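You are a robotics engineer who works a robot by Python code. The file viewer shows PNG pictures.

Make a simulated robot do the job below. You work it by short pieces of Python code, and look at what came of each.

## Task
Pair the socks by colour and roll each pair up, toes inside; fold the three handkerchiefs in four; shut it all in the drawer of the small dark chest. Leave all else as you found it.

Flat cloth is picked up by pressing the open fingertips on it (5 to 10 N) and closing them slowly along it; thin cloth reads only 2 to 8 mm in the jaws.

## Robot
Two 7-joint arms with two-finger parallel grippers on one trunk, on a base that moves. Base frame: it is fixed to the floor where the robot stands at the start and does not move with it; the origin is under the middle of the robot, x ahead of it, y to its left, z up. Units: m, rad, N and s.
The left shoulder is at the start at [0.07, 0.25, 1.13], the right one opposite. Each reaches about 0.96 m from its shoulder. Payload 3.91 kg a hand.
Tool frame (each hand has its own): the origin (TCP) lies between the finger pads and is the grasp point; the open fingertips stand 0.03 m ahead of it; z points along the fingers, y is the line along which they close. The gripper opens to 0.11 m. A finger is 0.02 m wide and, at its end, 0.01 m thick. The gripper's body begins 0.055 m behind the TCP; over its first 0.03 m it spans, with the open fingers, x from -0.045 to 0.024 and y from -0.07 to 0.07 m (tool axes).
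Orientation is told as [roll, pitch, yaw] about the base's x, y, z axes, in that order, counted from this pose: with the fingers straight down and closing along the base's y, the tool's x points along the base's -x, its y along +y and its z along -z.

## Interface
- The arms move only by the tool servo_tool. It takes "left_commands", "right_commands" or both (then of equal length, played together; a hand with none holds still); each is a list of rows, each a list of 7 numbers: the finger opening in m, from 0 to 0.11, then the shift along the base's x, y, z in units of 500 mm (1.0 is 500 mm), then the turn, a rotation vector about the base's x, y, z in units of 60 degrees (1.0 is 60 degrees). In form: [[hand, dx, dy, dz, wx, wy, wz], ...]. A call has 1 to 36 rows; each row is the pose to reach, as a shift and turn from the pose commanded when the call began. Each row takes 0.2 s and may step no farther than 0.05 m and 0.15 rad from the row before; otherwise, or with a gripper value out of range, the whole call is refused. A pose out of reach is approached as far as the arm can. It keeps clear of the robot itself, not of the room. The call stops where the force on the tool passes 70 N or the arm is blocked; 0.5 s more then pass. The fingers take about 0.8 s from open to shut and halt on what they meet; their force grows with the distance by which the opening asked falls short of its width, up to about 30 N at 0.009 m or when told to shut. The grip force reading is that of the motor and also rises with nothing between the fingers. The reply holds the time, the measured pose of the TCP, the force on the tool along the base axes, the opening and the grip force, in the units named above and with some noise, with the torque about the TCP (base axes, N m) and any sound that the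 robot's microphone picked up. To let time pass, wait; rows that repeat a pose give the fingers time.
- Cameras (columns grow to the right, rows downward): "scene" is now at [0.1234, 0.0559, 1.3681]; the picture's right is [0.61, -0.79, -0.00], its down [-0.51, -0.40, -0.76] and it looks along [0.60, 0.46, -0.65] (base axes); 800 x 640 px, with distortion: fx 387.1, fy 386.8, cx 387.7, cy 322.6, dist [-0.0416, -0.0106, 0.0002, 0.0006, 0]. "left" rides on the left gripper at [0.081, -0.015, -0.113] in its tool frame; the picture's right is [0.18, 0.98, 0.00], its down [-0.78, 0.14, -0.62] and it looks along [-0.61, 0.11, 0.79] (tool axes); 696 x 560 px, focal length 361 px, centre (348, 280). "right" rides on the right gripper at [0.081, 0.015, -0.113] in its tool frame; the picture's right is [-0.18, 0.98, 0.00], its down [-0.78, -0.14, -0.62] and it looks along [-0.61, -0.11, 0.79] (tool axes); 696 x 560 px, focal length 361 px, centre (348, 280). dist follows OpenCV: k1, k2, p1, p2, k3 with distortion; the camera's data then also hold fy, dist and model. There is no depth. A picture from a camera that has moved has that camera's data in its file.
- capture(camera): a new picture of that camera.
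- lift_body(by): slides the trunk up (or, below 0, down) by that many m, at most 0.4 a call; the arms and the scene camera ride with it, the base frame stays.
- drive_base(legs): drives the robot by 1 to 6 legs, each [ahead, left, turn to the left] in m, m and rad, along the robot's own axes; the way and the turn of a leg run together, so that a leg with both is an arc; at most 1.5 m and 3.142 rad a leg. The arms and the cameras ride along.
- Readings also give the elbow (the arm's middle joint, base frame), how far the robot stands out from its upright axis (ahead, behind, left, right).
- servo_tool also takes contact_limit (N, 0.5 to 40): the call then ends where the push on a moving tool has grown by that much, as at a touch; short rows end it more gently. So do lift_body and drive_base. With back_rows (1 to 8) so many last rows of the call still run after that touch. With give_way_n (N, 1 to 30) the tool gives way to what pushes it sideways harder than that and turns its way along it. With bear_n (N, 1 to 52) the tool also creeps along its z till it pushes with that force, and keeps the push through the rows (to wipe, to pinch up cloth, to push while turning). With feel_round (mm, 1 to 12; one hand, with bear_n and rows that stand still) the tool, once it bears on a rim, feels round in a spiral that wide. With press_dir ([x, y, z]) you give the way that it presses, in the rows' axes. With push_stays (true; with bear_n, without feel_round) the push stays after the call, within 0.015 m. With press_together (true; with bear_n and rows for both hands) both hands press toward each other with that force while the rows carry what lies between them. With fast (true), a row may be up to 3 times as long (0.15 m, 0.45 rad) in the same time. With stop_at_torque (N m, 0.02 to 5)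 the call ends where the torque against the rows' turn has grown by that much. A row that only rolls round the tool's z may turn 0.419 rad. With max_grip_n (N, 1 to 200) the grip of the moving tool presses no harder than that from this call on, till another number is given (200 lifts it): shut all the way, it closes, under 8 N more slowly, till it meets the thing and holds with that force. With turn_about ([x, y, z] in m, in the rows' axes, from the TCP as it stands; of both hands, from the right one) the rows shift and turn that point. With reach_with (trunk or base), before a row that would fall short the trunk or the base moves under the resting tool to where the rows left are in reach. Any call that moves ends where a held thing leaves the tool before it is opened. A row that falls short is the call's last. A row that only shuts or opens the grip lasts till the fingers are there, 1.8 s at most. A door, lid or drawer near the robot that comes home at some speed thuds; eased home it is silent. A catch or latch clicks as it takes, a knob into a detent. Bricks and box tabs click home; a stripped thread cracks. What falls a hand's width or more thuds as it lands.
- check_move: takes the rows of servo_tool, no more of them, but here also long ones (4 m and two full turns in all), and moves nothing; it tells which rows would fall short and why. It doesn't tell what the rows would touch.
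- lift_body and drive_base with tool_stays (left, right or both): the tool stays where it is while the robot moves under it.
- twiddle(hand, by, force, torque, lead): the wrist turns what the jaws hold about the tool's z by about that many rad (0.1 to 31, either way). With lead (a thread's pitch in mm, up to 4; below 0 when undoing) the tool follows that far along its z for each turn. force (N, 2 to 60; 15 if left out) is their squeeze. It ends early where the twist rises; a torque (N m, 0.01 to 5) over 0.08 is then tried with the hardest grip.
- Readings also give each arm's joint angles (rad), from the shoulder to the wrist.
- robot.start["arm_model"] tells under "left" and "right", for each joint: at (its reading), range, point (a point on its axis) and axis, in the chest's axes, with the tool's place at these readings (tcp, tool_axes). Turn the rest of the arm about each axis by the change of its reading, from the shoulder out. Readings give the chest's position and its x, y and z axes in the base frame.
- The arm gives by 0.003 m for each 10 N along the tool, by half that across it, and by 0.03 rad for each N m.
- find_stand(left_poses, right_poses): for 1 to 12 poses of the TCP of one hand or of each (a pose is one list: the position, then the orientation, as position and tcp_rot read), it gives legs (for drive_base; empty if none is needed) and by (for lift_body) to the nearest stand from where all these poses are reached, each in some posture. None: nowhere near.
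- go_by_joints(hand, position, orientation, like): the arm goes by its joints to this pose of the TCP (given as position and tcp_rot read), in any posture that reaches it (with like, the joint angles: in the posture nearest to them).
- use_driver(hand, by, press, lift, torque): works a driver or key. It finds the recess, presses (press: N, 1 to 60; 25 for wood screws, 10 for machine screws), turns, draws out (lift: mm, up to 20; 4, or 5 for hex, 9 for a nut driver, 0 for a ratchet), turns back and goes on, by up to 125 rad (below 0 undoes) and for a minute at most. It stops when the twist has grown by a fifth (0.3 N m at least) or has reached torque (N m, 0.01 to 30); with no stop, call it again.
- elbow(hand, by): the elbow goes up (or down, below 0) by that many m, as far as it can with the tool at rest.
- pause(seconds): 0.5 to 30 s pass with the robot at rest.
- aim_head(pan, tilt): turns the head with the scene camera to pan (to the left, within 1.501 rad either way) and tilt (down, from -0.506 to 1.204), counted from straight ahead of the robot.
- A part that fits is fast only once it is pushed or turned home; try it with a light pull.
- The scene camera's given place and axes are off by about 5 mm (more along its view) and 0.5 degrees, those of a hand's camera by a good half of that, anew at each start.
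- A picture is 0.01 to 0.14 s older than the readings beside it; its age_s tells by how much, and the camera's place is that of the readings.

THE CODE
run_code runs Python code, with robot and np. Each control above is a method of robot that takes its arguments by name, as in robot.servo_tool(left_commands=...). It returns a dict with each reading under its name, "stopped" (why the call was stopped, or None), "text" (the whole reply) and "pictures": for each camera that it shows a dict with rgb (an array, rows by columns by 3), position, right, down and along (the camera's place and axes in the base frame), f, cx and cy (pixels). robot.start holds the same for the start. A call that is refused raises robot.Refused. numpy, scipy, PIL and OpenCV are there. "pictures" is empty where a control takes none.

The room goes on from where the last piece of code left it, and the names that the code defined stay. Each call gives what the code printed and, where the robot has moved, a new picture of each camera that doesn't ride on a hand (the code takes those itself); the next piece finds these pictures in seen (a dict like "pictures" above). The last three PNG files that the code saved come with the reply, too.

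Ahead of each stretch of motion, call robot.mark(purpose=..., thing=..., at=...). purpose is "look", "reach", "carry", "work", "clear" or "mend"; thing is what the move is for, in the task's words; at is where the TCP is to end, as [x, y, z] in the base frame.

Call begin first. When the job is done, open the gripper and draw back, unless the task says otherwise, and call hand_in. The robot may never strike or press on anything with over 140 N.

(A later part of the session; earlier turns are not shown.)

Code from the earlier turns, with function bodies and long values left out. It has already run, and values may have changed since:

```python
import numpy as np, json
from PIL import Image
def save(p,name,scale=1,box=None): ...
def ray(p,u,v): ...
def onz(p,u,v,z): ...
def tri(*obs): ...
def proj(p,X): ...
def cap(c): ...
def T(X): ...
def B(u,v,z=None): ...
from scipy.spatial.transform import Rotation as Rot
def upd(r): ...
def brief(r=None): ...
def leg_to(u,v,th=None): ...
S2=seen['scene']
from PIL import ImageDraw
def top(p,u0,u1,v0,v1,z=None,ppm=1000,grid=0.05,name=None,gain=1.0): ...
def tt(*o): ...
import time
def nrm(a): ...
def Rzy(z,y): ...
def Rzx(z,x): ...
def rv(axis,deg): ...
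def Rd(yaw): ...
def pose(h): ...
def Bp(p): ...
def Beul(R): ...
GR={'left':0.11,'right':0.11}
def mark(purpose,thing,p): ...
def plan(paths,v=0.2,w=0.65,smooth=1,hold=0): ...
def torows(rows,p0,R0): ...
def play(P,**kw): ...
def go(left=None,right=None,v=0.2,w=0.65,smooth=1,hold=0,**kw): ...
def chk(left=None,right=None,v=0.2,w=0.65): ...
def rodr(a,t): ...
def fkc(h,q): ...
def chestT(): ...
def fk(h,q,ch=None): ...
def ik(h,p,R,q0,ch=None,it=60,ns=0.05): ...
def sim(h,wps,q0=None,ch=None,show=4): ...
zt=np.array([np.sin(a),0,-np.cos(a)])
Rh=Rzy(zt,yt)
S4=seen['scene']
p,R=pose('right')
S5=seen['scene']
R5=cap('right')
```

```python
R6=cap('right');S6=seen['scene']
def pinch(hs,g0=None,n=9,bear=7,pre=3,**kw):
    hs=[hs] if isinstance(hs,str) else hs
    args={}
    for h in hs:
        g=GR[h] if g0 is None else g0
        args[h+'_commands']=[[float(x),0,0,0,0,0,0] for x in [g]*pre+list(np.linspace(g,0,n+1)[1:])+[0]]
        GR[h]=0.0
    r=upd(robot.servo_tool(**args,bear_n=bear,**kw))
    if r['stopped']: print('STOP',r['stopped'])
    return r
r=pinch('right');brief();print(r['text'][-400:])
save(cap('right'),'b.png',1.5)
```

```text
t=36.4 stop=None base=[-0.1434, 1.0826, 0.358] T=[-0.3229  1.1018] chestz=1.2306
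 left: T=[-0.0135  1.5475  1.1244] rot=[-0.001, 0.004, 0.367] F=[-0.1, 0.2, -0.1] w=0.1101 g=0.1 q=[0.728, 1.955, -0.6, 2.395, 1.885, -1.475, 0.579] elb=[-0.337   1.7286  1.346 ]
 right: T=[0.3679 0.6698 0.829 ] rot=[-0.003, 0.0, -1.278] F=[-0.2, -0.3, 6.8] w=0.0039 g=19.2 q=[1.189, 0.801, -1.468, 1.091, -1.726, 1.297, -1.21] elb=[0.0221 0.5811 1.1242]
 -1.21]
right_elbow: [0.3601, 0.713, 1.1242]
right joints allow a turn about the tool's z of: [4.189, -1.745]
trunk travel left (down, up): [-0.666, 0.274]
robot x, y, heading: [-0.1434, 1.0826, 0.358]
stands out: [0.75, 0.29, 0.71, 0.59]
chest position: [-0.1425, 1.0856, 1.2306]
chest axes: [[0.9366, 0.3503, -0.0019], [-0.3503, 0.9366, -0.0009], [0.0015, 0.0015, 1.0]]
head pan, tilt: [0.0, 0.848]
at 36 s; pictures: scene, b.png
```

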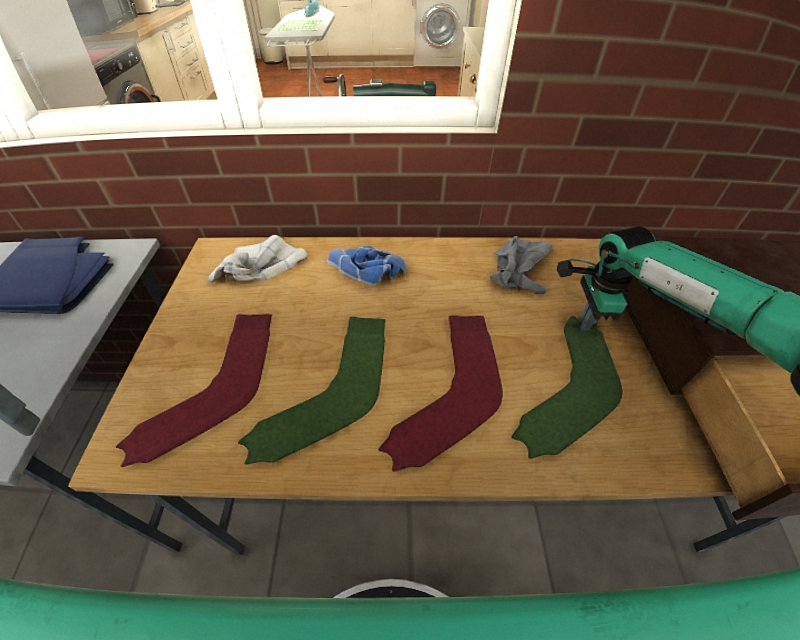

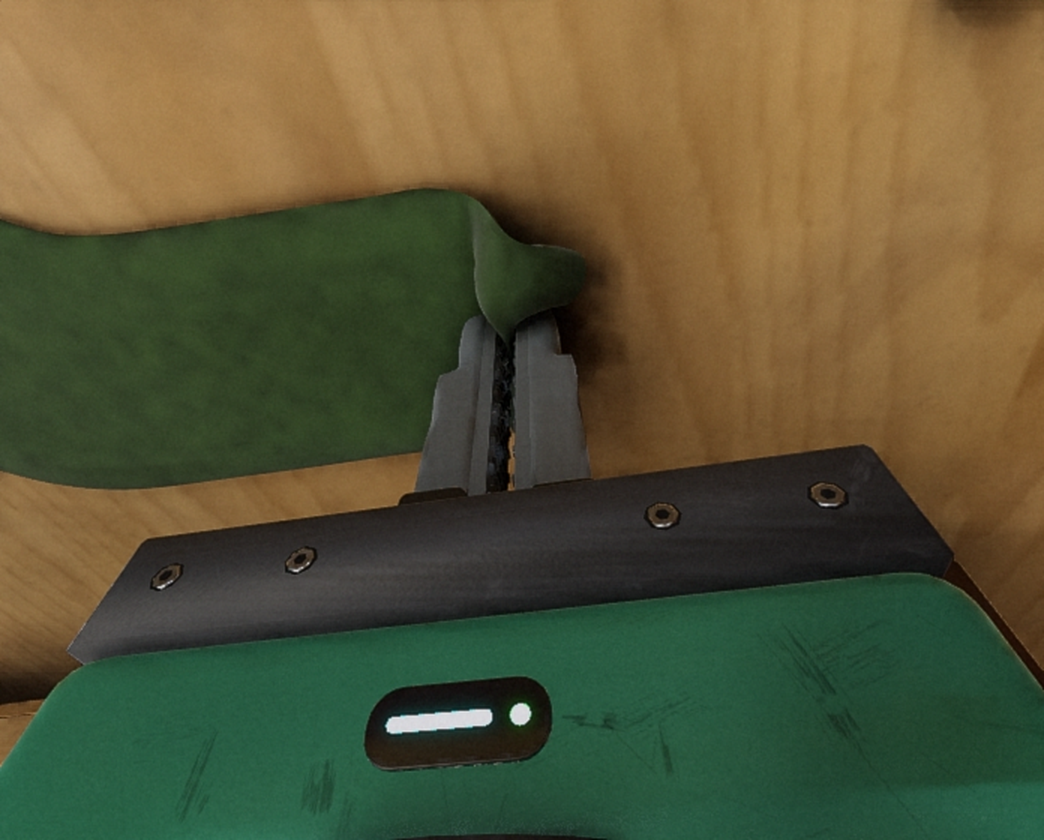

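```python
for tilt in(0,30):
    Rl=rv([0,1,0],-tilt)@Rd(-93);print(tilt,Rl[:,2])
    w=[([0.34,0.68,0.95],Rd(-93),0),([0.24,0.76,1.28],Rl,0),([0.17,1.27,1.28],Rl,0),([0.19,1.17,1.02],Rd(-93),0),([0.368,1.16,0.84],Rd(-93),0)]
    sim('right',w);chk(right=w)
```

```text
0 [ 0.  0. -1.]
   [0.34 0.68 0.95] q [ 1.35  0.93 -1.47  1.36 -1.68  1.47 -1.09] err 0.000 0.00 elb [-0.    0.54  1.18]
   [0.24 0.76 1.28] q [ 1.99  0.95 -1.52  1.64 -1.29  1.94 -0.77] err 0.000 0.00 elb [-0.02  0.54  1.33]
   [0.17 1.27 1.28] q [ 2.15 -0.09 -1.66  1.29 -0.98  1.61 -0.15] err 0.000 0.00 elb [0.08 0.91 1.45]
   [0.19 1.17 1.02] q [ 1.82  0.13 -1.91  1.68 -1.35  1.25 -0.05] err 0.000 0.00 elb [0.14 0.82 1.32]
   [0.368 1.16  0.84 ] q [ 1.38 -0.06 -1.87  0.83 -1.52  1.23 -0.61] err 0.000 0.00 elb [0.14 0.9  1.15]
39 rows: every row is in reach
30 [ 0.5    0.    -0.866]
   [0.34 0.68 0.95] q [ 1.35  0.93 -1.47  1.36 -1.68  1.47 -1.09] err 0.000 0.00 elb [-0.    0.54  1.18]
   [0.24 0.76 1.28] q [ 1.86  1.12 -1.32  1.97 -1.65  1.65 -0.69] err 0.000 0.00 elb [-0.07  0.5   1.29]
   [0.17 1.27 1.28] q [ 2.17 -0.06 -1.59  1.57 -1.5   1.55  0.12] err 0.000 0.00 elb [0.08 0.9  1.45]
   [0.19 1.17 1.02] q [ 1.73  0.16 -1.81  1.68 -1.43  1.35 -0.03] err 0.000 0.00 elb [0.14 0.81 1.29]
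   [0.368 1.16  0.84 ] q [ 1.36 -0.05 -1.82  0.83 -1.56  1.26 -0.61] err 0.000 0.00 elb [0.14 0.89 1.14]
39 rows: every row is in reach
at 36 s; pictures: scene
```

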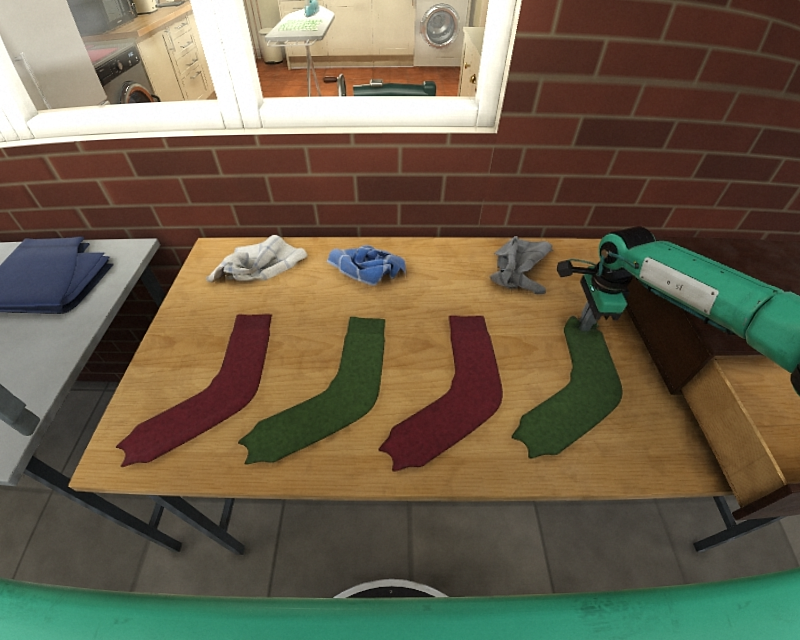

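```python
mark('carry','green sock',[0.368,1.16,0.84])
Rl=rv([0,1,0],-15)@Rd(-93)
r=go(right=[([0.36,0.672,0.88],Rd(-93),0,0.12),([0.27,0.72,1.10],Rd(-93),0),([0.20,0.82,1.29],Rl,0)],v=0.22);brief()
save(cap('right'),'b.png',1.2)
```

```text
t=40.0 stop=None base=[-0.1434, 1.0826, 0.358] T=[-0.3229  1.1018] chestz=1.23
 left: T=[-0.0129  1.5471  1.1244] rot=[-0.001, 0.005, 0.367] F=[0.1, -0.1, 0.2] w=0.1101 g=0.1 q=[0.728, 1.953, -0.599, 2.395, 1.887, -1.475, 0.579] elb=[-0.3369  1.7286  1.3452]
 right: T=[0.2009 0.8197 1.2868] rot=[0.256, 0.01, -1.267] F=[-0.6, -0.1, -0.4] w=0.0039 g=18.6 q=[1.92, 0.981, -1.326, 1.939, -1.407, 1.852, -0.529] elb=[-0.0275  0.5334  1.3171]
at 41 s; pictures: scene, b.png
```

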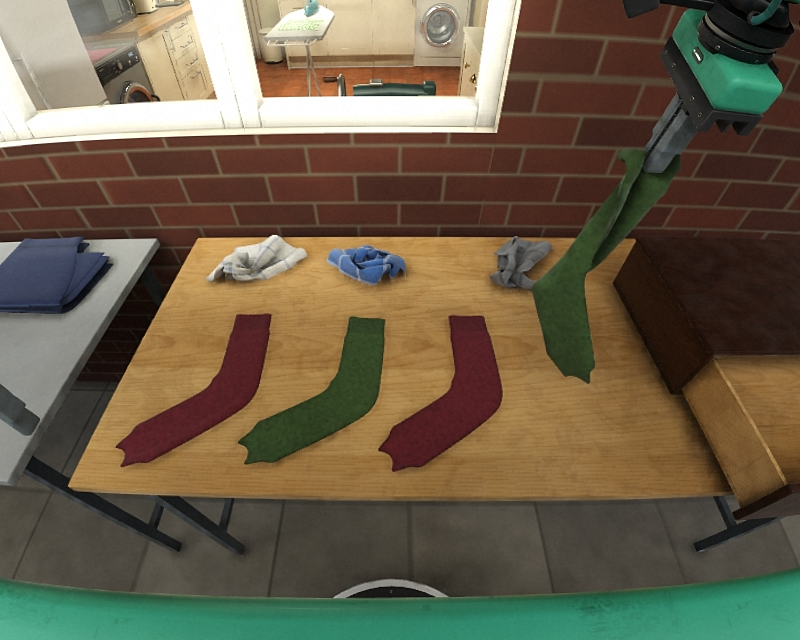

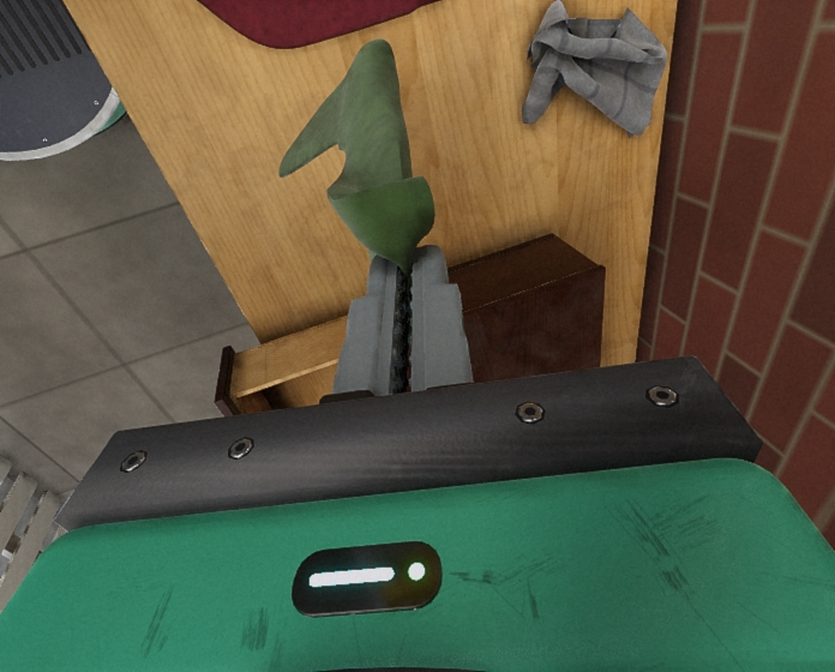

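```python
S7=seen['scene'];R7=cap('right')
save(S7,'a.png',4,(490,120,720,400))
save(R7,'b.png',4,(200,10,420,250))
print('heel',tt((S7,532,288),(R7,376/1.2,40/1.2)))
print('toe',tt((S7,588,383),(R7,280/1.2,178/1.2)))
```

```text
heel (array([0.251 , 0.8826, 1.0395]), [0.0017, 0.0017])
toe (array([0.1417, 0.7909, 0.9368]), [0.0027, 0.0027])
at 44 s; pictures: a.png, b.png
```

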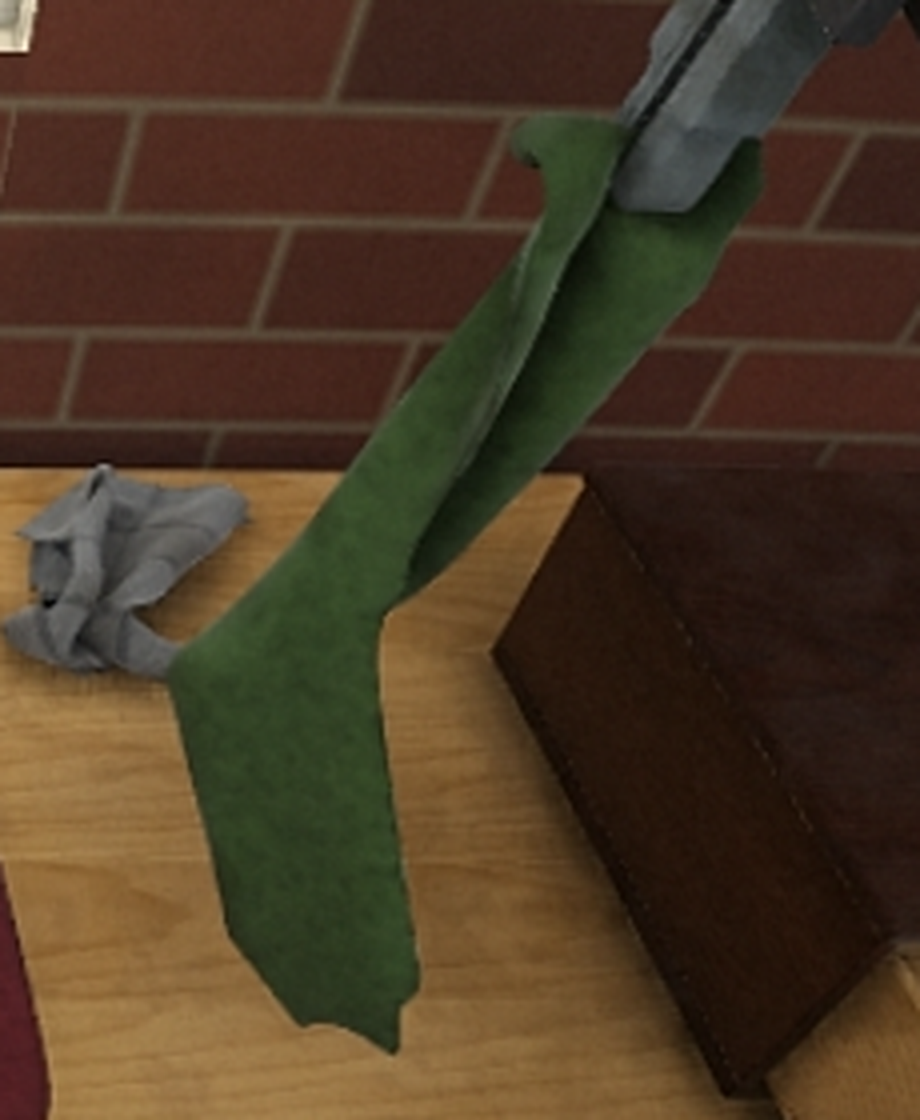

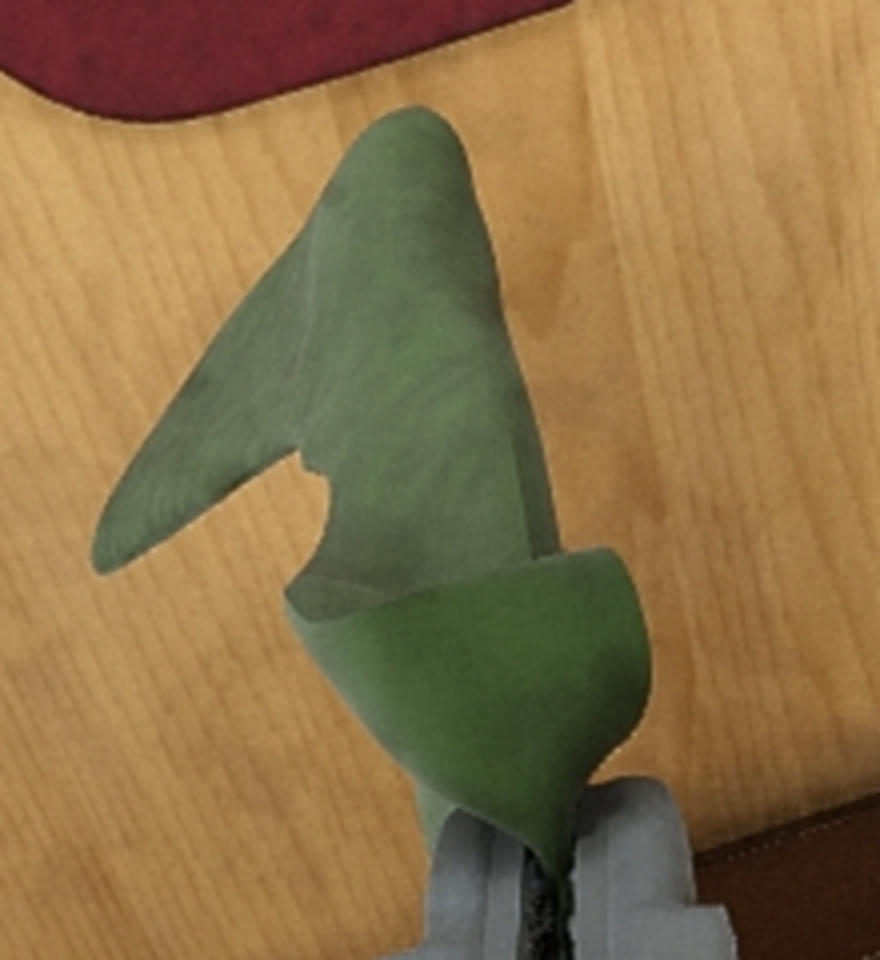

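```python
L7=cap('left')
ims=[top(S5,0.0,0.45,0.55,1.0,z=0.80,ppm=1100),top(R5,0.0,0.45,0.55,1.0,z=0.80,ppm=1100),top(R6,0.0,0.45,0.55,1.0,z=0.80,ppm=1100)]
ims2=[top(S7,0.0,0.45,1.25,1.7,z=0.80,ppm=1100),top(L7,0.0,0.45,1.25,1.7,z=0.80,ppm=1100),top(R7,0.0,0.45,0.75,1.2,z=0.80,ppm=1100)]
Image.fromarray(np.vstack([np.hstack([np.array(i) for i in ims]),np.hstack([np.array(i) for i in ims2])])).save('a.png')
```

```text
at 44 s; pictures: a.png
```

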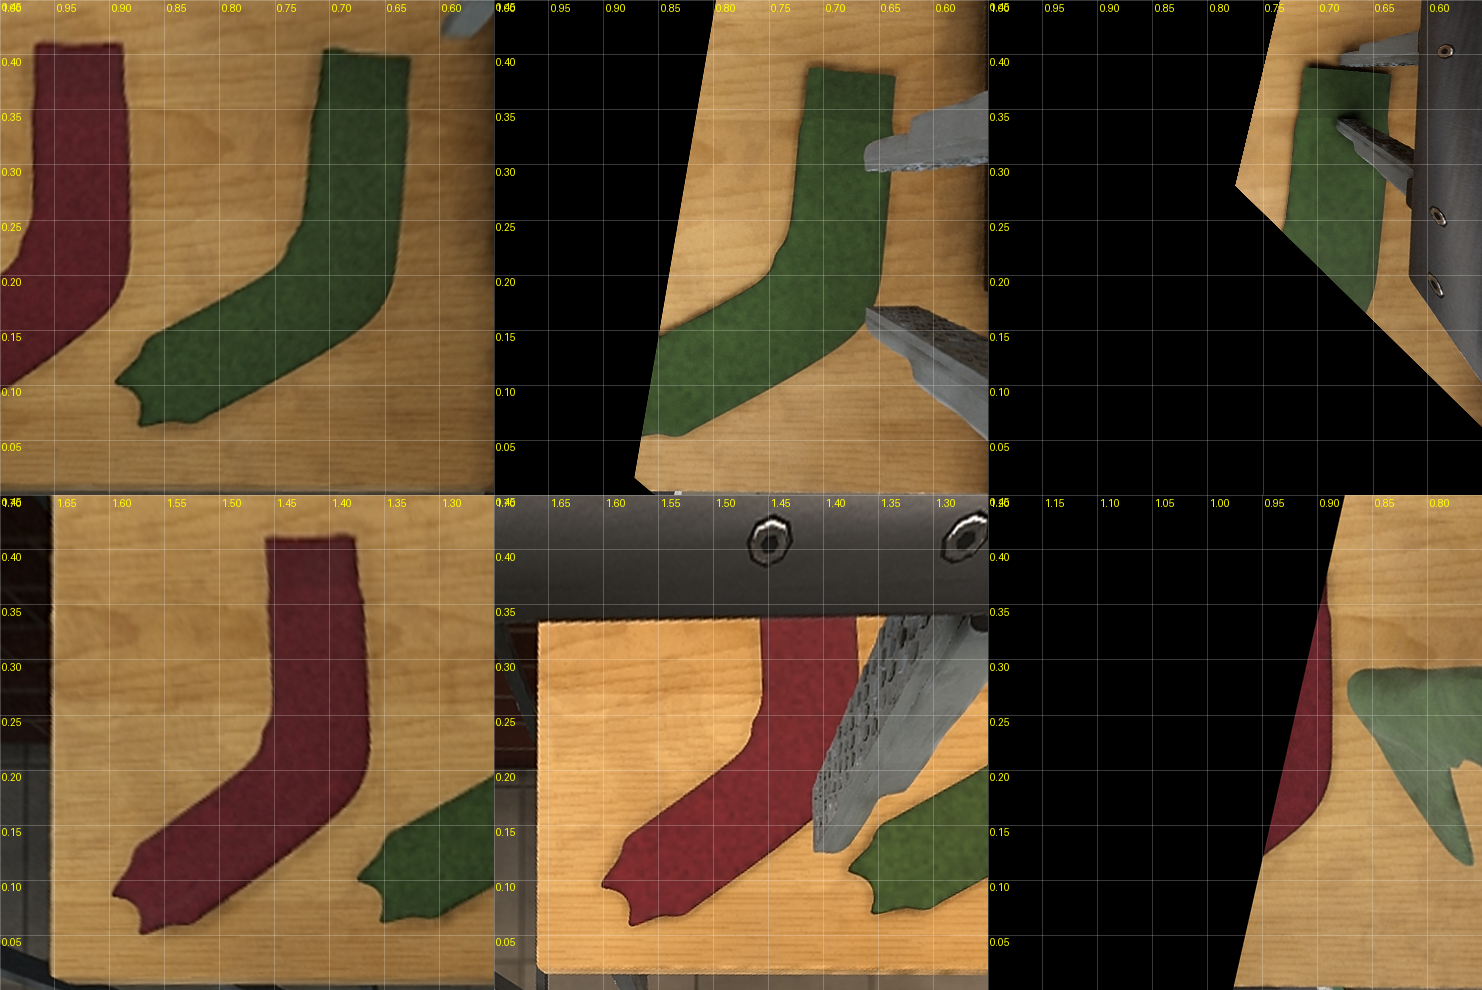

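```python
from scipy.optimize import least_squares
def corr(p,x):
    q=dict(p);M=np.stack([p['right'],p['down'],p['along']],1)
    M2=M@Rot.from_rotvec(x[:3]).as_matrix()
    q['right'],q['down'],q['along']=M2.T;q['position']=p['position']+M@x[3:];return q
pairs=[((0.391,0.713),(0.404,0.704)),((0.385,0.636),(0.398,0.627)),((0.056,0.833),(0.066,0.823)),((0.058,1.576),(0.050,1.573)),((0.095,1.602),(0.086,1.598)),((0.069,1.356),(0.061,1.353)),((0.109,1.378),(0.100,1.375))]
CAL=[(S5,proj(S5,B(*s,0.80))[0],B(*h,0.80),2.5) for h,s in pairs]
def fitS():
    f=lambda x:np.concatenate([(proj(corr(p,x),X)[0]-px)/s for p,px,X,s in CAL]+[x[:3]/0.008,x[3:]/0.005])
    o=least_squares(f,np.zeros(6));print(o.x,np.round(o.fun[:-6],1));return o.x
XS=fitS()
XC={'scene':XS,'left':np.zeros(6),'right':np.array([0,0,0,0.0025,0,0])}
def cap(c):
    return corr(robot.capture(camera=c)['pictures'][c],XC[c])
S=corr(S7,XS)
for n,uv in dict(toeS=(0.061,1.353),toeI=(0.100,1.375),cuffL=(0.405,1.196),cuffR=(0.399,1.116)).items():
    print(n,T(onz(S,*proj(S5,B(*uv,0.80))[0],0.80)))
print('toe',tt((S,588,383),(R7,280/1.2,178/1.2)),'heel',tt((S,532,288),(R7,376/1.2,40/1.2)))
w=[([0.13,1.05,1.27],Rd(-140),0),([0.11,1.29,1.22],Rd(-193),0)]
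sim('right',w);
```

```text
[-0.0005  0.0009  0.0151 -0.0011  0.0008  0.0049] [-0.5  0.4 -0.3  0.2 -0.3  1.5  0.3 -0.   0.1 -0.2  0.3 -0.8  0.2 -0.9]
toeS [0.0651 1.3564 0.8   ]
toeI [0.1043 1.3779 0.8   ]
cuffL [0.4045 1.1957 0.8   ]
cuffR [0.397  1.1163 0.8   ]
toe (array([0.1414, 0.7899, 0.927 ]), [0.0013, 0.0013]) heel (array([0.2521, 0.8819, 1.0318]), [0.002, 0.002])
   [0.13 1.05 1.27] q [ 2.14  0.47 -1.6   1.88 -1.02  1.64  0.72] err 0.000 0.00 elb [0.06 0.69 1.43]
   [0.11 1.29 1.22] q [ 2.19 -0.13 -1.74  1.48 -0.93  1.42  1.73] err 0.000 0.00 elb [0.07 0.92 1.46]
at 44 s; pictures: none, as the robot has not moved
```

```python
r=go(right=[([0.14,1.07,1.26],Rd(-145),0),([0.11,1.29,1.20],Rd(-193),0)],v=0.18,hold=2);brief()
time.sleep(0.1)
R8=cap('right');L8=cap('left');S8=cap('scene')
Image.fromarray(np.hstack([L8['rgb'],R8['rgb']])).save('c.png')
```

```text
t=48.6 stop=None base=[-0.1434, 1.0826, 0.358] T=[-0.3229  1.1018] chestz=1.2297
 left: T=[-0.0129  1.5478  1.1241] rot=[-0.001, 0.005, 0.367] F=[-0.1, 0.2, 0.1] w=0.1101 g=0.1 q=[0.728, 1.951, -0.592, 2.398, 1.888, -1.48, 0.585] elb=[-0.336   1.7283  1.3442]
 right: T=[0.1096 1.2893 1.1994] rot=[0.004, 0.004, -3.012] F=[0.3, -0.1, -0.2] w=0.0039 g=18.4 q=[2.098, -0.108, -1.677, 1.525, -1.04, 1.449, 1.801] elb=[0.0905 0.9184 1.427 ]
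at 49 s; pictures: scene, c.png
```

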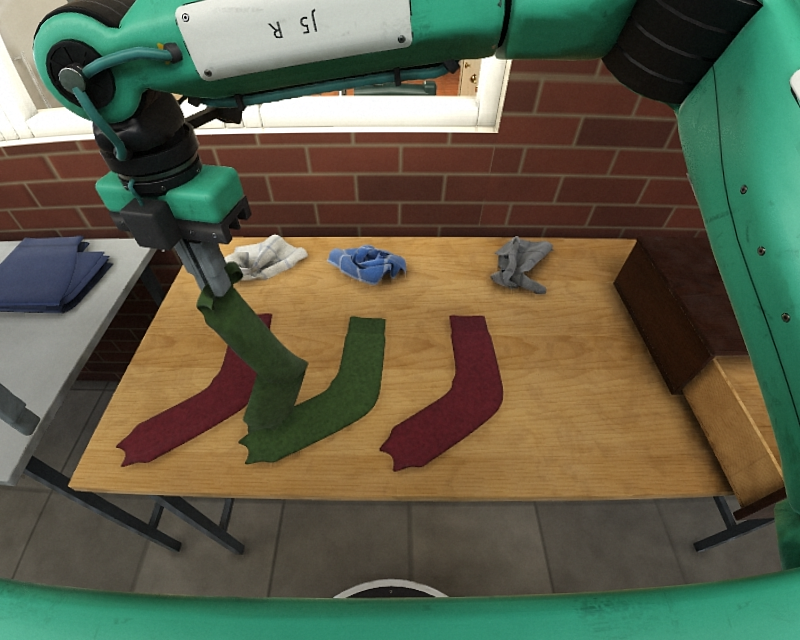

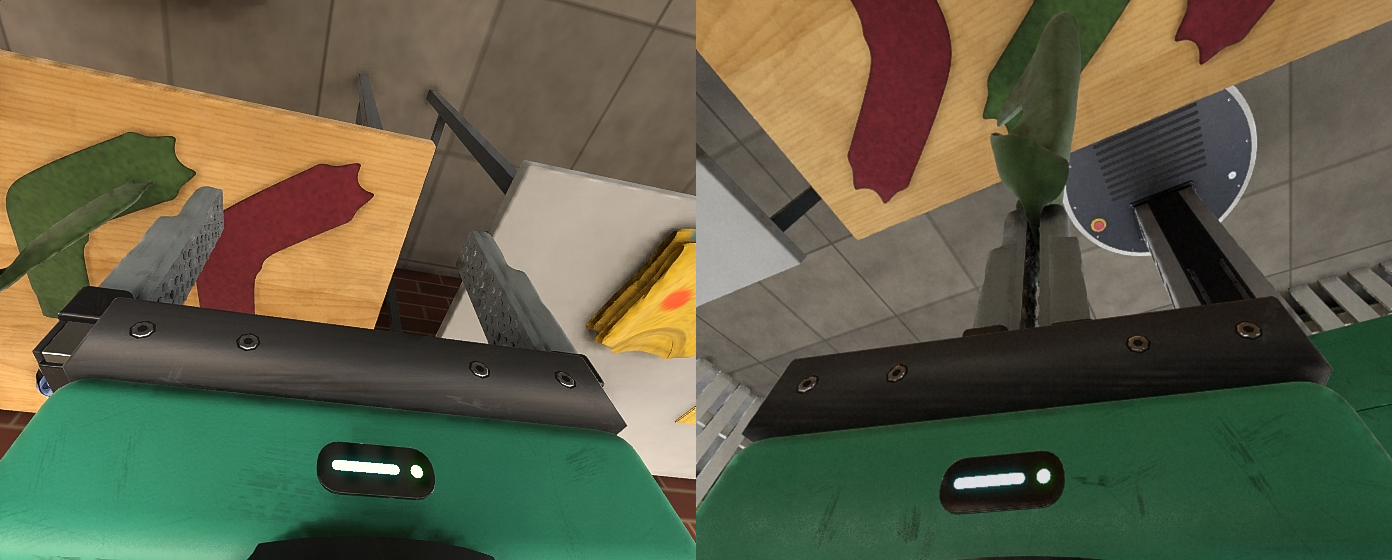

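```python
def crop(p,box,s):
    im=Image.fromarray(p['rgb'].astype(np.uint8)).crop(box);im=im.resize((int(im.width*s),int(im.height*s)),Image.LANCZOS)
    d=ImageDraw.Draw(im,'RGBA');st=20 if s>=3 else 50
    for x in range((box[0]//st+1)*st,box[2],st): d.line([((x+.5-box[0])*s,0),((x+.5-box[0])*s,8)],fill=(255,255,0,255));d.text(((x-box[0])*s+3,8),str(x),fill=(255,255,0,255))
    for y in range((box[1]//st+1)*st,box[3],st): d.line([(0,(y+.5-box[1])*s),(8,(y+.5-box[1])*s)],fill=(255,255,0,255));d.text((10,(y-box[1])*s-4),str(y),fill=(255,255,0,255))
    return im
def side(ims,name='a.png'):
    ims=[i if isinstance(i,Image.Image) else Image.fromarray(i) for i in ims]
    W=sum(i.width for i in ims);H=max(i.height for i in ims);o=Image.new('RGB',(W,H));x=0
    for i in ims: o.paste(i,(x,0));x+=i.width
    o.save(name)
def bright(p,g=1.6):
    q=dict(p);q['rgb']=(255*(p['rgb']/255.)**(1/g)).astype(np.uint8);return q
side([crop(bright(S8),(200,330,330,470),5),crop(L8,(40,120,210,260),5)])
```

```text
at 49 s; pictures: a.png
```

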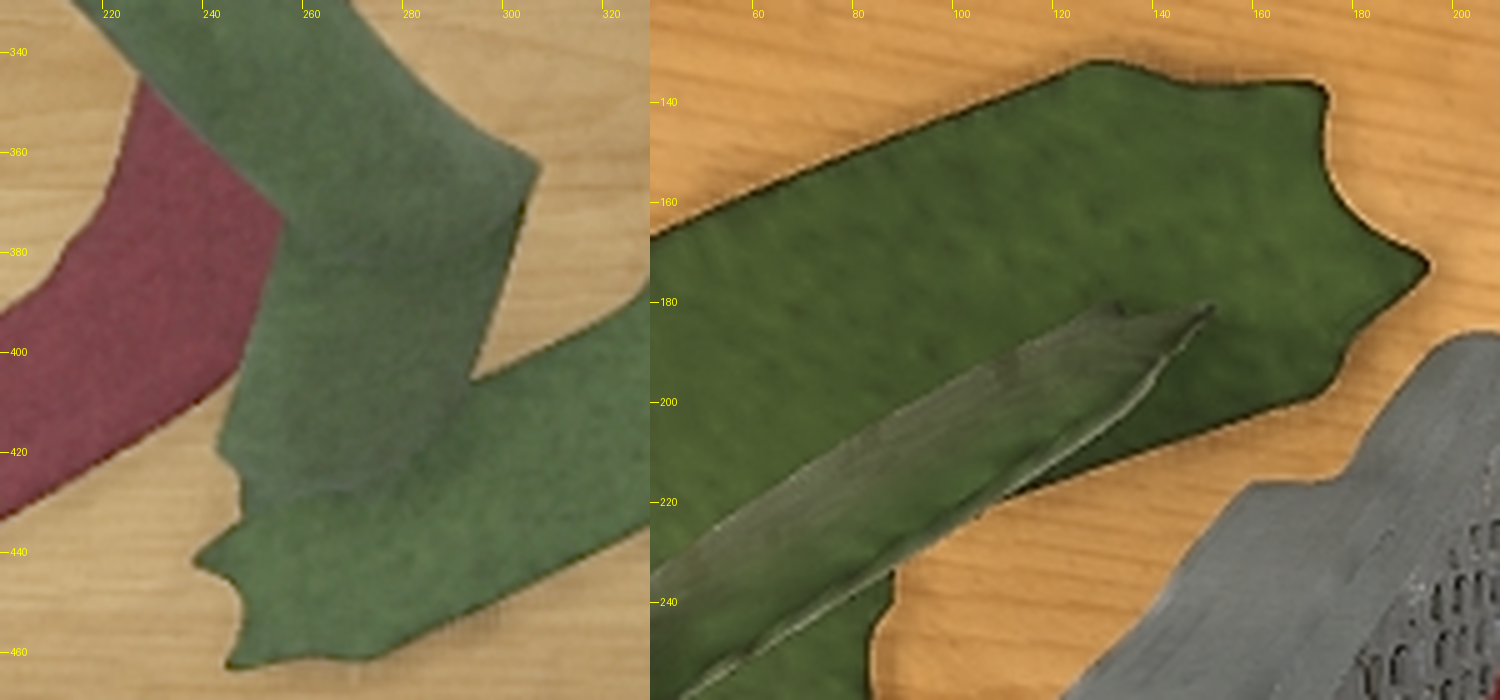

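```python
for a in((247,431),(268,428)):
    for b in((152,181),(132,180)):
        print(a,b,tt((S8,*a),(L8,*b)))
print('heel',tt((S8,307,363),(R8,1062-696,12)))
print(tt((S8,247,431),(L8,152,181),(R8,1000-696,122)))
```

```text
(247, 431) (152, 181) (array([0.104 , 1.3473, 0.8494]), [0.0014, 0.0014])
(247, 431) (132, 180) (array([0.0938, 1.3382, 0.8729]), [0.0024, 0.0024])
(268, 428) (152, 181) (array([0.128 , 1.3267, 0.8071]), [0.0006, 0.0006])
(268, 428) (132, 180) (array([0.1157, 1.3175, 0.8348]), [0.0006, 0.0006])
heel (array([0.1722, 1.2415, 0.9451]), [0.0029, 0.0029])
(array([0.1007, 1.3477, 0.8541]), [0.0024, 0.0029, 0.0024])
at 49 s; pictures: none, as the robot has not moved
```

```python
r=go(right=[([0.058,1.329,1.185],Rd(-193),0,0.1),([0.060,1.327,1.163],Rd(-190),0,0.06),([0.15,1.24,1.12],Rd(-145),0),([0.235,1.16,1.02],Rd(-95),0)],v=0.13,hold=1);brief()
R9=cap('right');L9=cap('left');S9=cap('scene')
side([crop(bright(S9,1.3),(200,280,420,480),3.5),crop(L9,(0,100,220,330),3)])
```

```text
t=53.3 stop=None base=[-0.1434, 1.0826, 0.358] T=[-0.3229  1.1018] chestz=1.2298
 left: T=[-0.0129  1.5479  1.124 ] rot=[-0.001, 0.005, 0.367] F=[-0.2, 0.1, -0.1] w=0.1101 g=0.2 q=[0.73, 1.955, -0.597, 2.398, 1.888, -1.477, 0.581] elb=[-0.3373  1.7277  1.3448]
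 right: T=[0.235  1.1601 1.0203] rot=[0.0, -0.002, -1.309] F=[-0.3, -0.2, 0.0] w=0.0036 g=19.0 q=[1.705, 0.176, -1.785, 1.578, -1.44, 1.381, -0.101] elb=[0.1427 0.8053 1.2792]
at 54 s; pictures: scene, a.png
```

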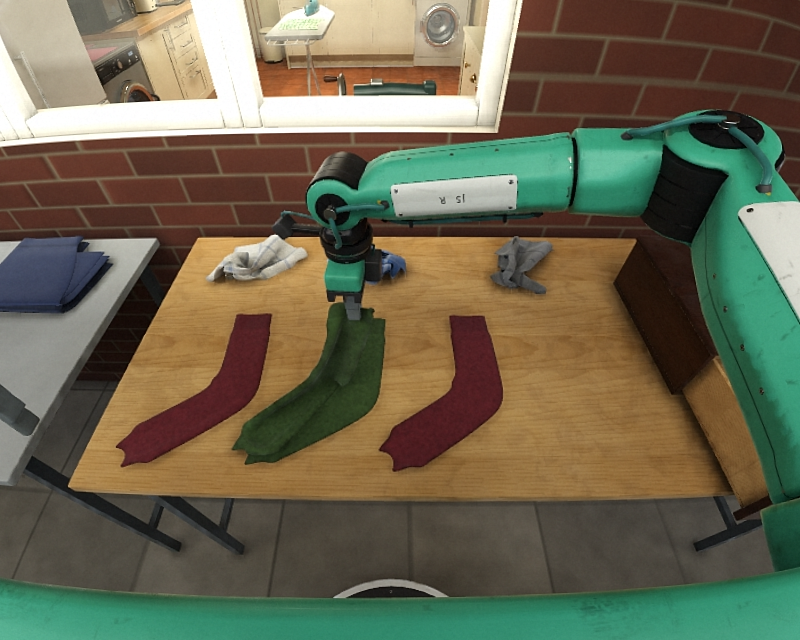

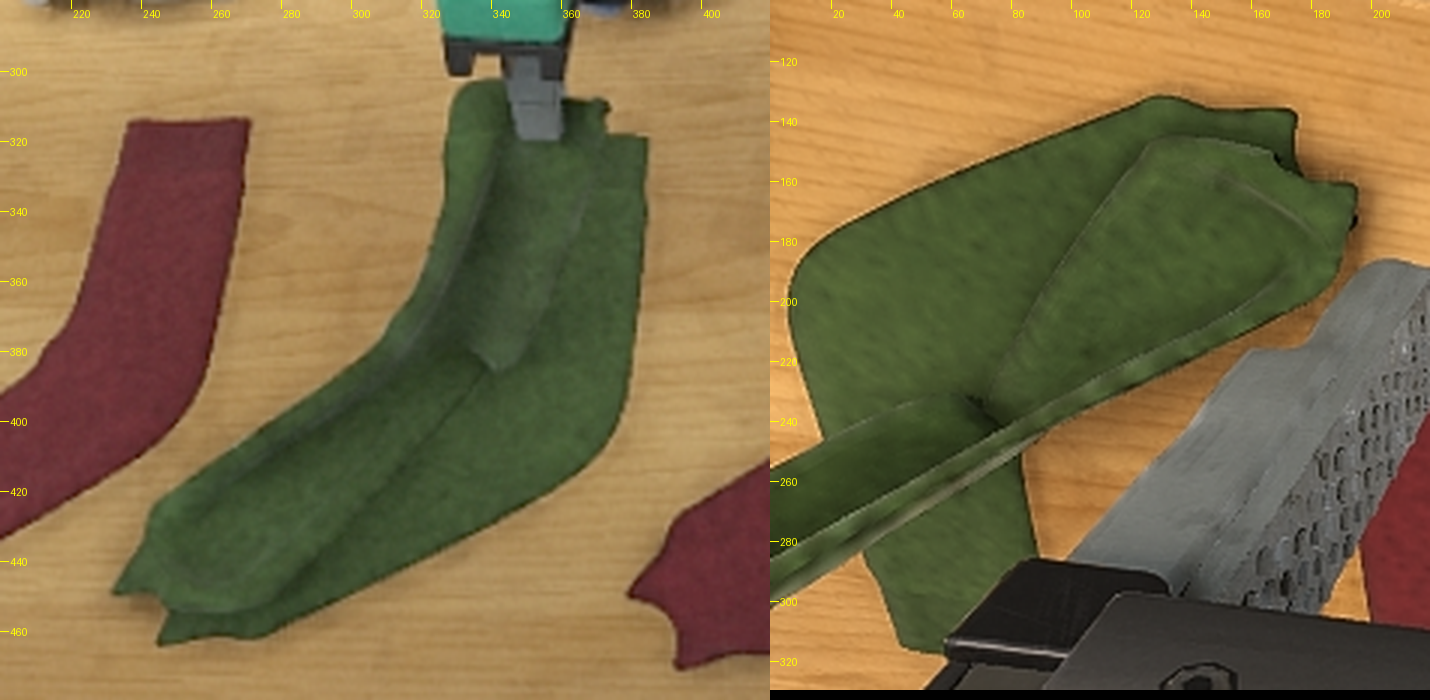

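```python
r=go(right=[([0.165,1.095,1.0],Rd(-105),0),([0.185,1.105,0.955],Rd(-100),0),([0.25,1.135,0.925],Rd(-93),0),([0.315,1.148,0.885],Rd(-93),0)],v=0.11,hold=1);brief()
R9=cap('right');L9=cap('left');S9=cap('scene')
side([crop(bright(S9,1.3),(200,280,420,480),3.5),crop(R9,(0,0,450,350),2)])
```

```text
t=57.7 stop=None base=[-0.1434, 1.0826, 0.358] T=[-0.3229  1.1018] chestz=1.2309
 left: T=[-0.013   1.5479  1.1241] rot=[-0.001, 0.005, 0.367] F=[0.0, -0.2, 0.1] w=0.1101 g=0.2 q=[0.73, 1.955, -0.599, 2.398, 1.887, -1.475, 0.583] elb=[-0.3373  1.7276  1.346 ]
 right: T=[0.3146 1.1474 0.8853] rot=[-0.002, -0.006, -1.272] F=[0.0, 0.0, -0.3] w=0.0036 g=18.6 q=[1.491, 0.098, -1.874, 1.223, -1.543, 1.253, -0.379] elb=[0.1466 0.8358 1.1929]
at 58 s; pictures: scene, a.png
```

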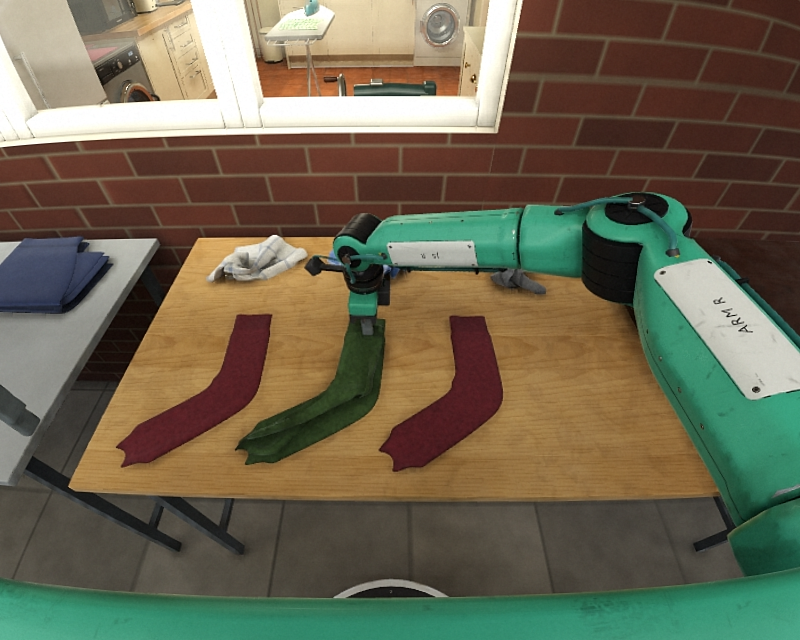

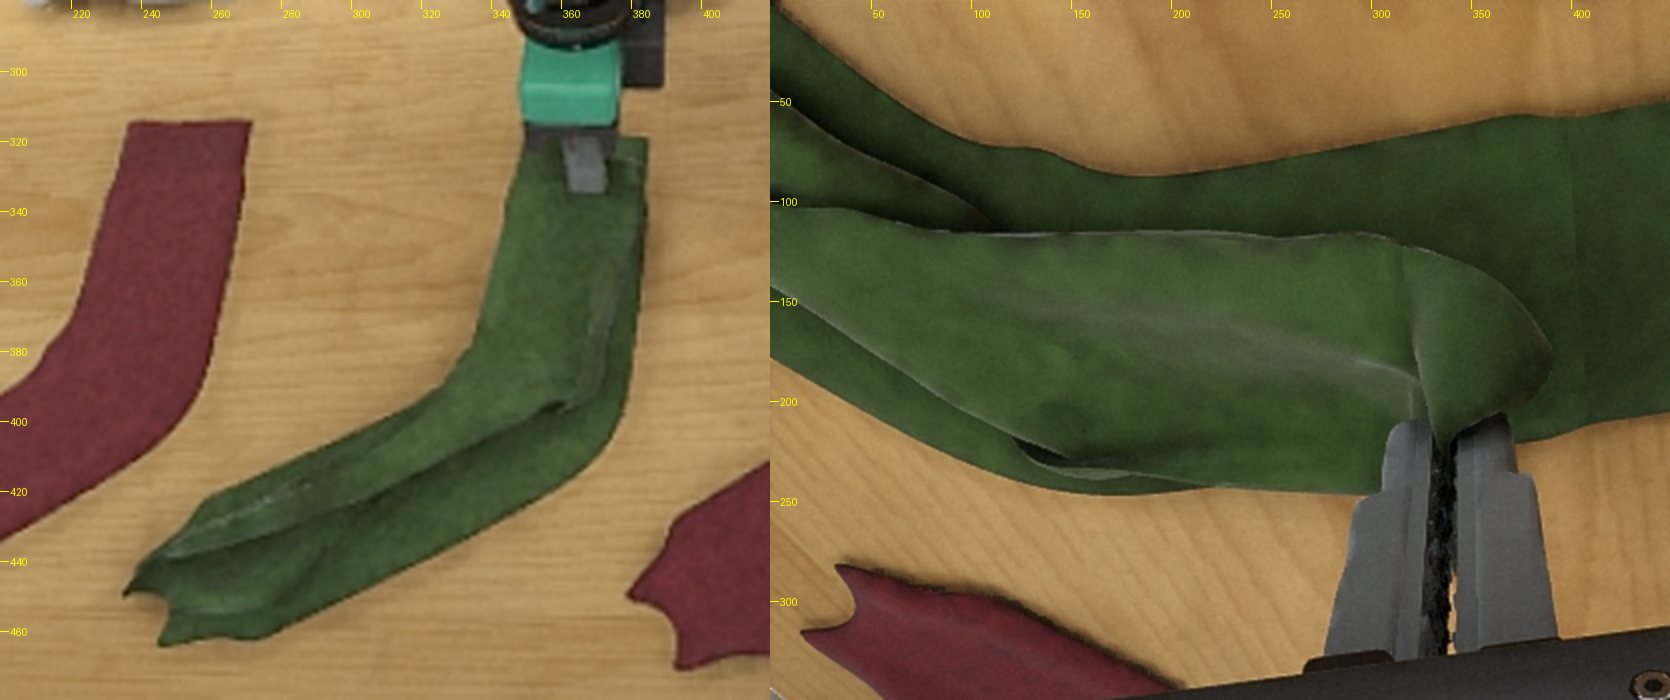

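```python
side([crop(bright(S9,1.5),(225,340,395,470),5),crop(bright(L9,1.2),(0,110,210,300),4)])
save(bright(R9,1.3),'b.png',2,(0,0,450,330))
```

```text
at 58 s; pictures: a.png, b.png
```

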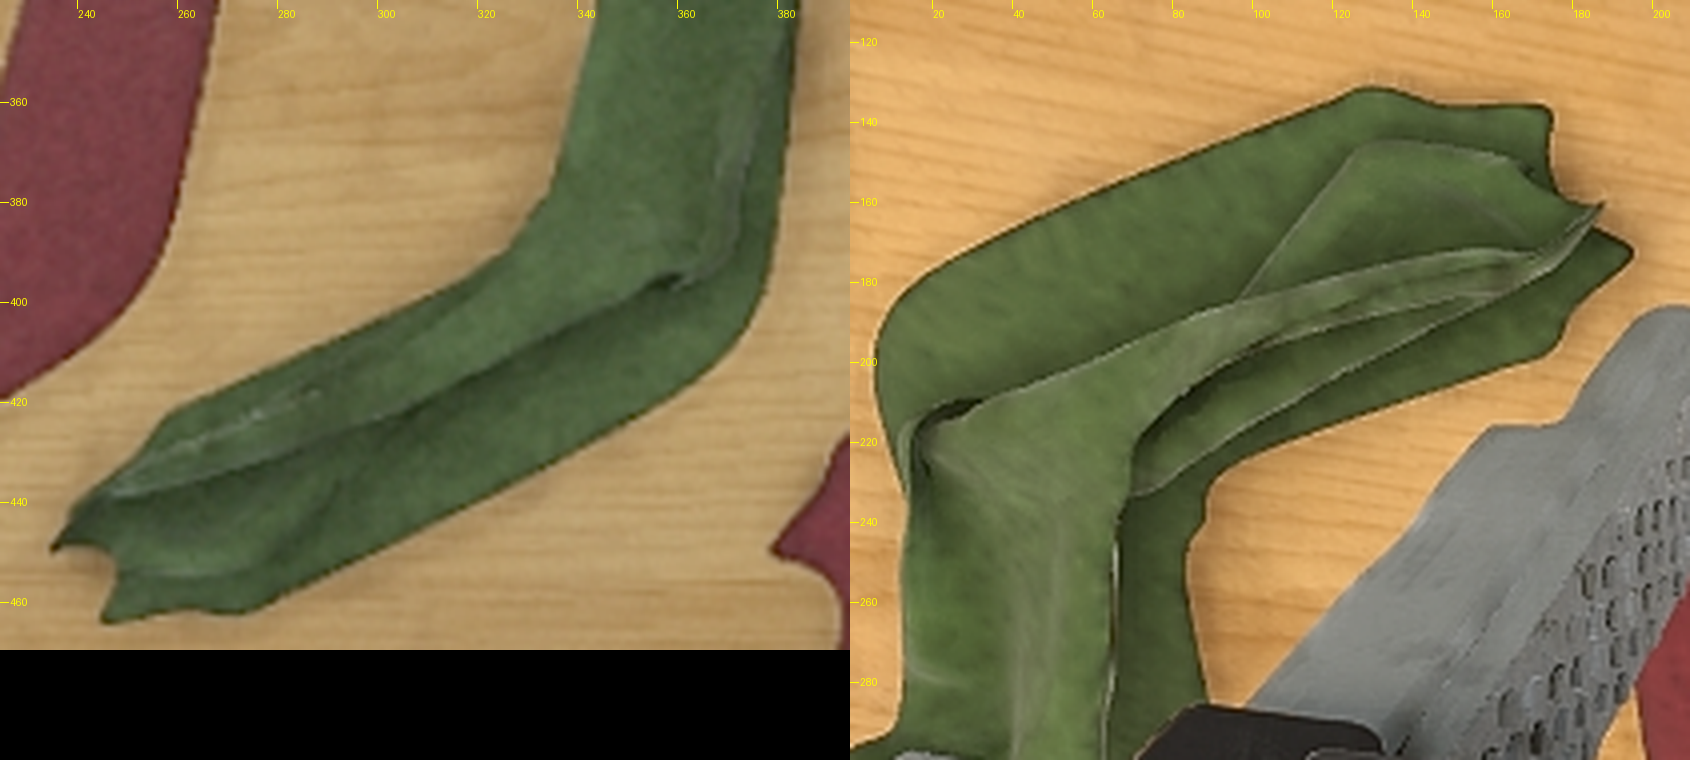

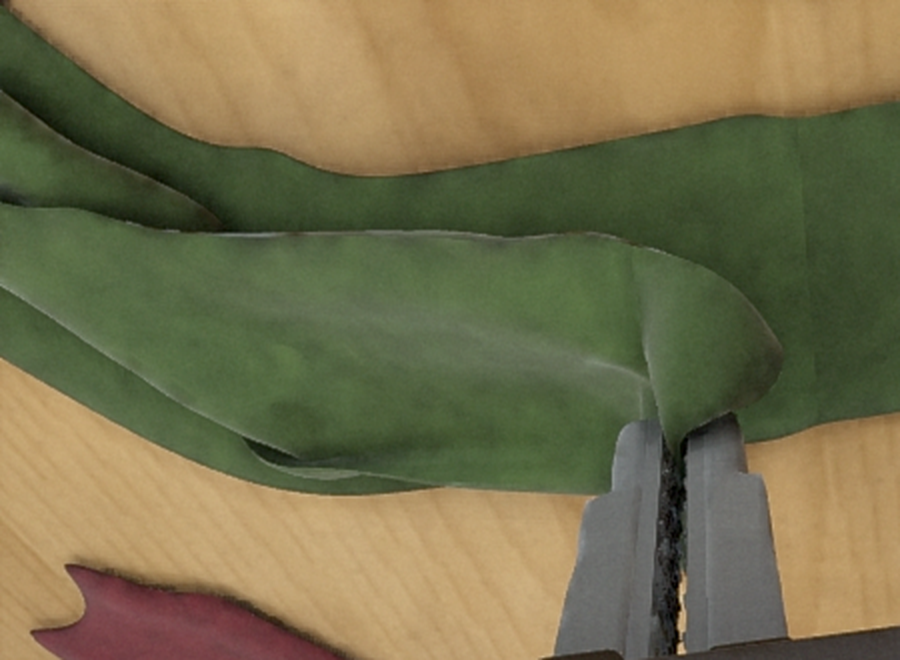

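```python
mark('mend','green sock',[0.361,1.151,0.84])
Tt=np.array([0.072,1.356,0.803]);ea=nrm([0.43,-0.90,0]);eb=np.array([-ea[1],ea[0],0]);ez=np.array([0,0,1.])
def stand(a,b,phi,tilt,yaw):
    phi=np.radians(phi);tip=Tt+a*ea+b*(np.cos(phi)*eb+np.sin(phi)*ez)
    R=rv(eb,tilt)@Rd(yaw)
    return (tip-0.03*R[:,2],R,0)
w=[stand(0.25,0.22,70,15,-80),stand(0.215,0.275,90,25,-66)]
print([ (x[0],x[1][:,2]) for x in w]);sim('right',w)
r=go(right=w,v=0.13,hold=1);brief()
L9=cap('left');S9=cap('scene')
side([crop(bright(S9,1.5),(205,280,415,470),4),crop(bright(L9,1.2),(0,110,210,300),4)])
```

```text
[(array([0.251 , 1.1559, 1.0387]), array([-0.1116,  0.2335, -0.9659])), (array([0.1702, 1.1506, 1.1052]), array([-0.1822,  0.3813, -0.9063]))]
   [0.251 1.156 1.039] q [ 1.6   0.28 -1.64  1.53 -1.35  1.33 -0.52] err 0.000 0.00 elb [0.14 0.77 1.24]
   [0.17  1.151 1.105] q [ 1.62  0.4  -1.51  1.8  -1.25  1.28 -0.61] err 0.000 0.00 elb [0.12 0.72 1.25]
t=61.0 stop=None base=[-0.1434, 1.0826, 0.358] T=[-0.3229  1.1018] chestz=1.2295
 left: T=[-0.0129  1.5479  1.124 ] rot=[-0.001, 0.005, 0.367] F=[0.1, 0.2, 0.0] w=0.1101 g=0.0 q=[0.73, 1.955, -0.597, 2.396, 1.888, -1.477, 0.581] elb=[-0.337   1.7285  1.3451]
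 right: T=[0.1709 1.151  1.1053] rot=[-0.008, 0.438, -0.801] F=[0.0, -0.5, 0.5] w=0.0036 g=18.9 q=[1.655, 0.41, -1.543, 1.81, -1.229, 1.251, -0.618] elb=[0.1224 0.7146 1.2622]
at 62 s; pictures: scene, a.png
```

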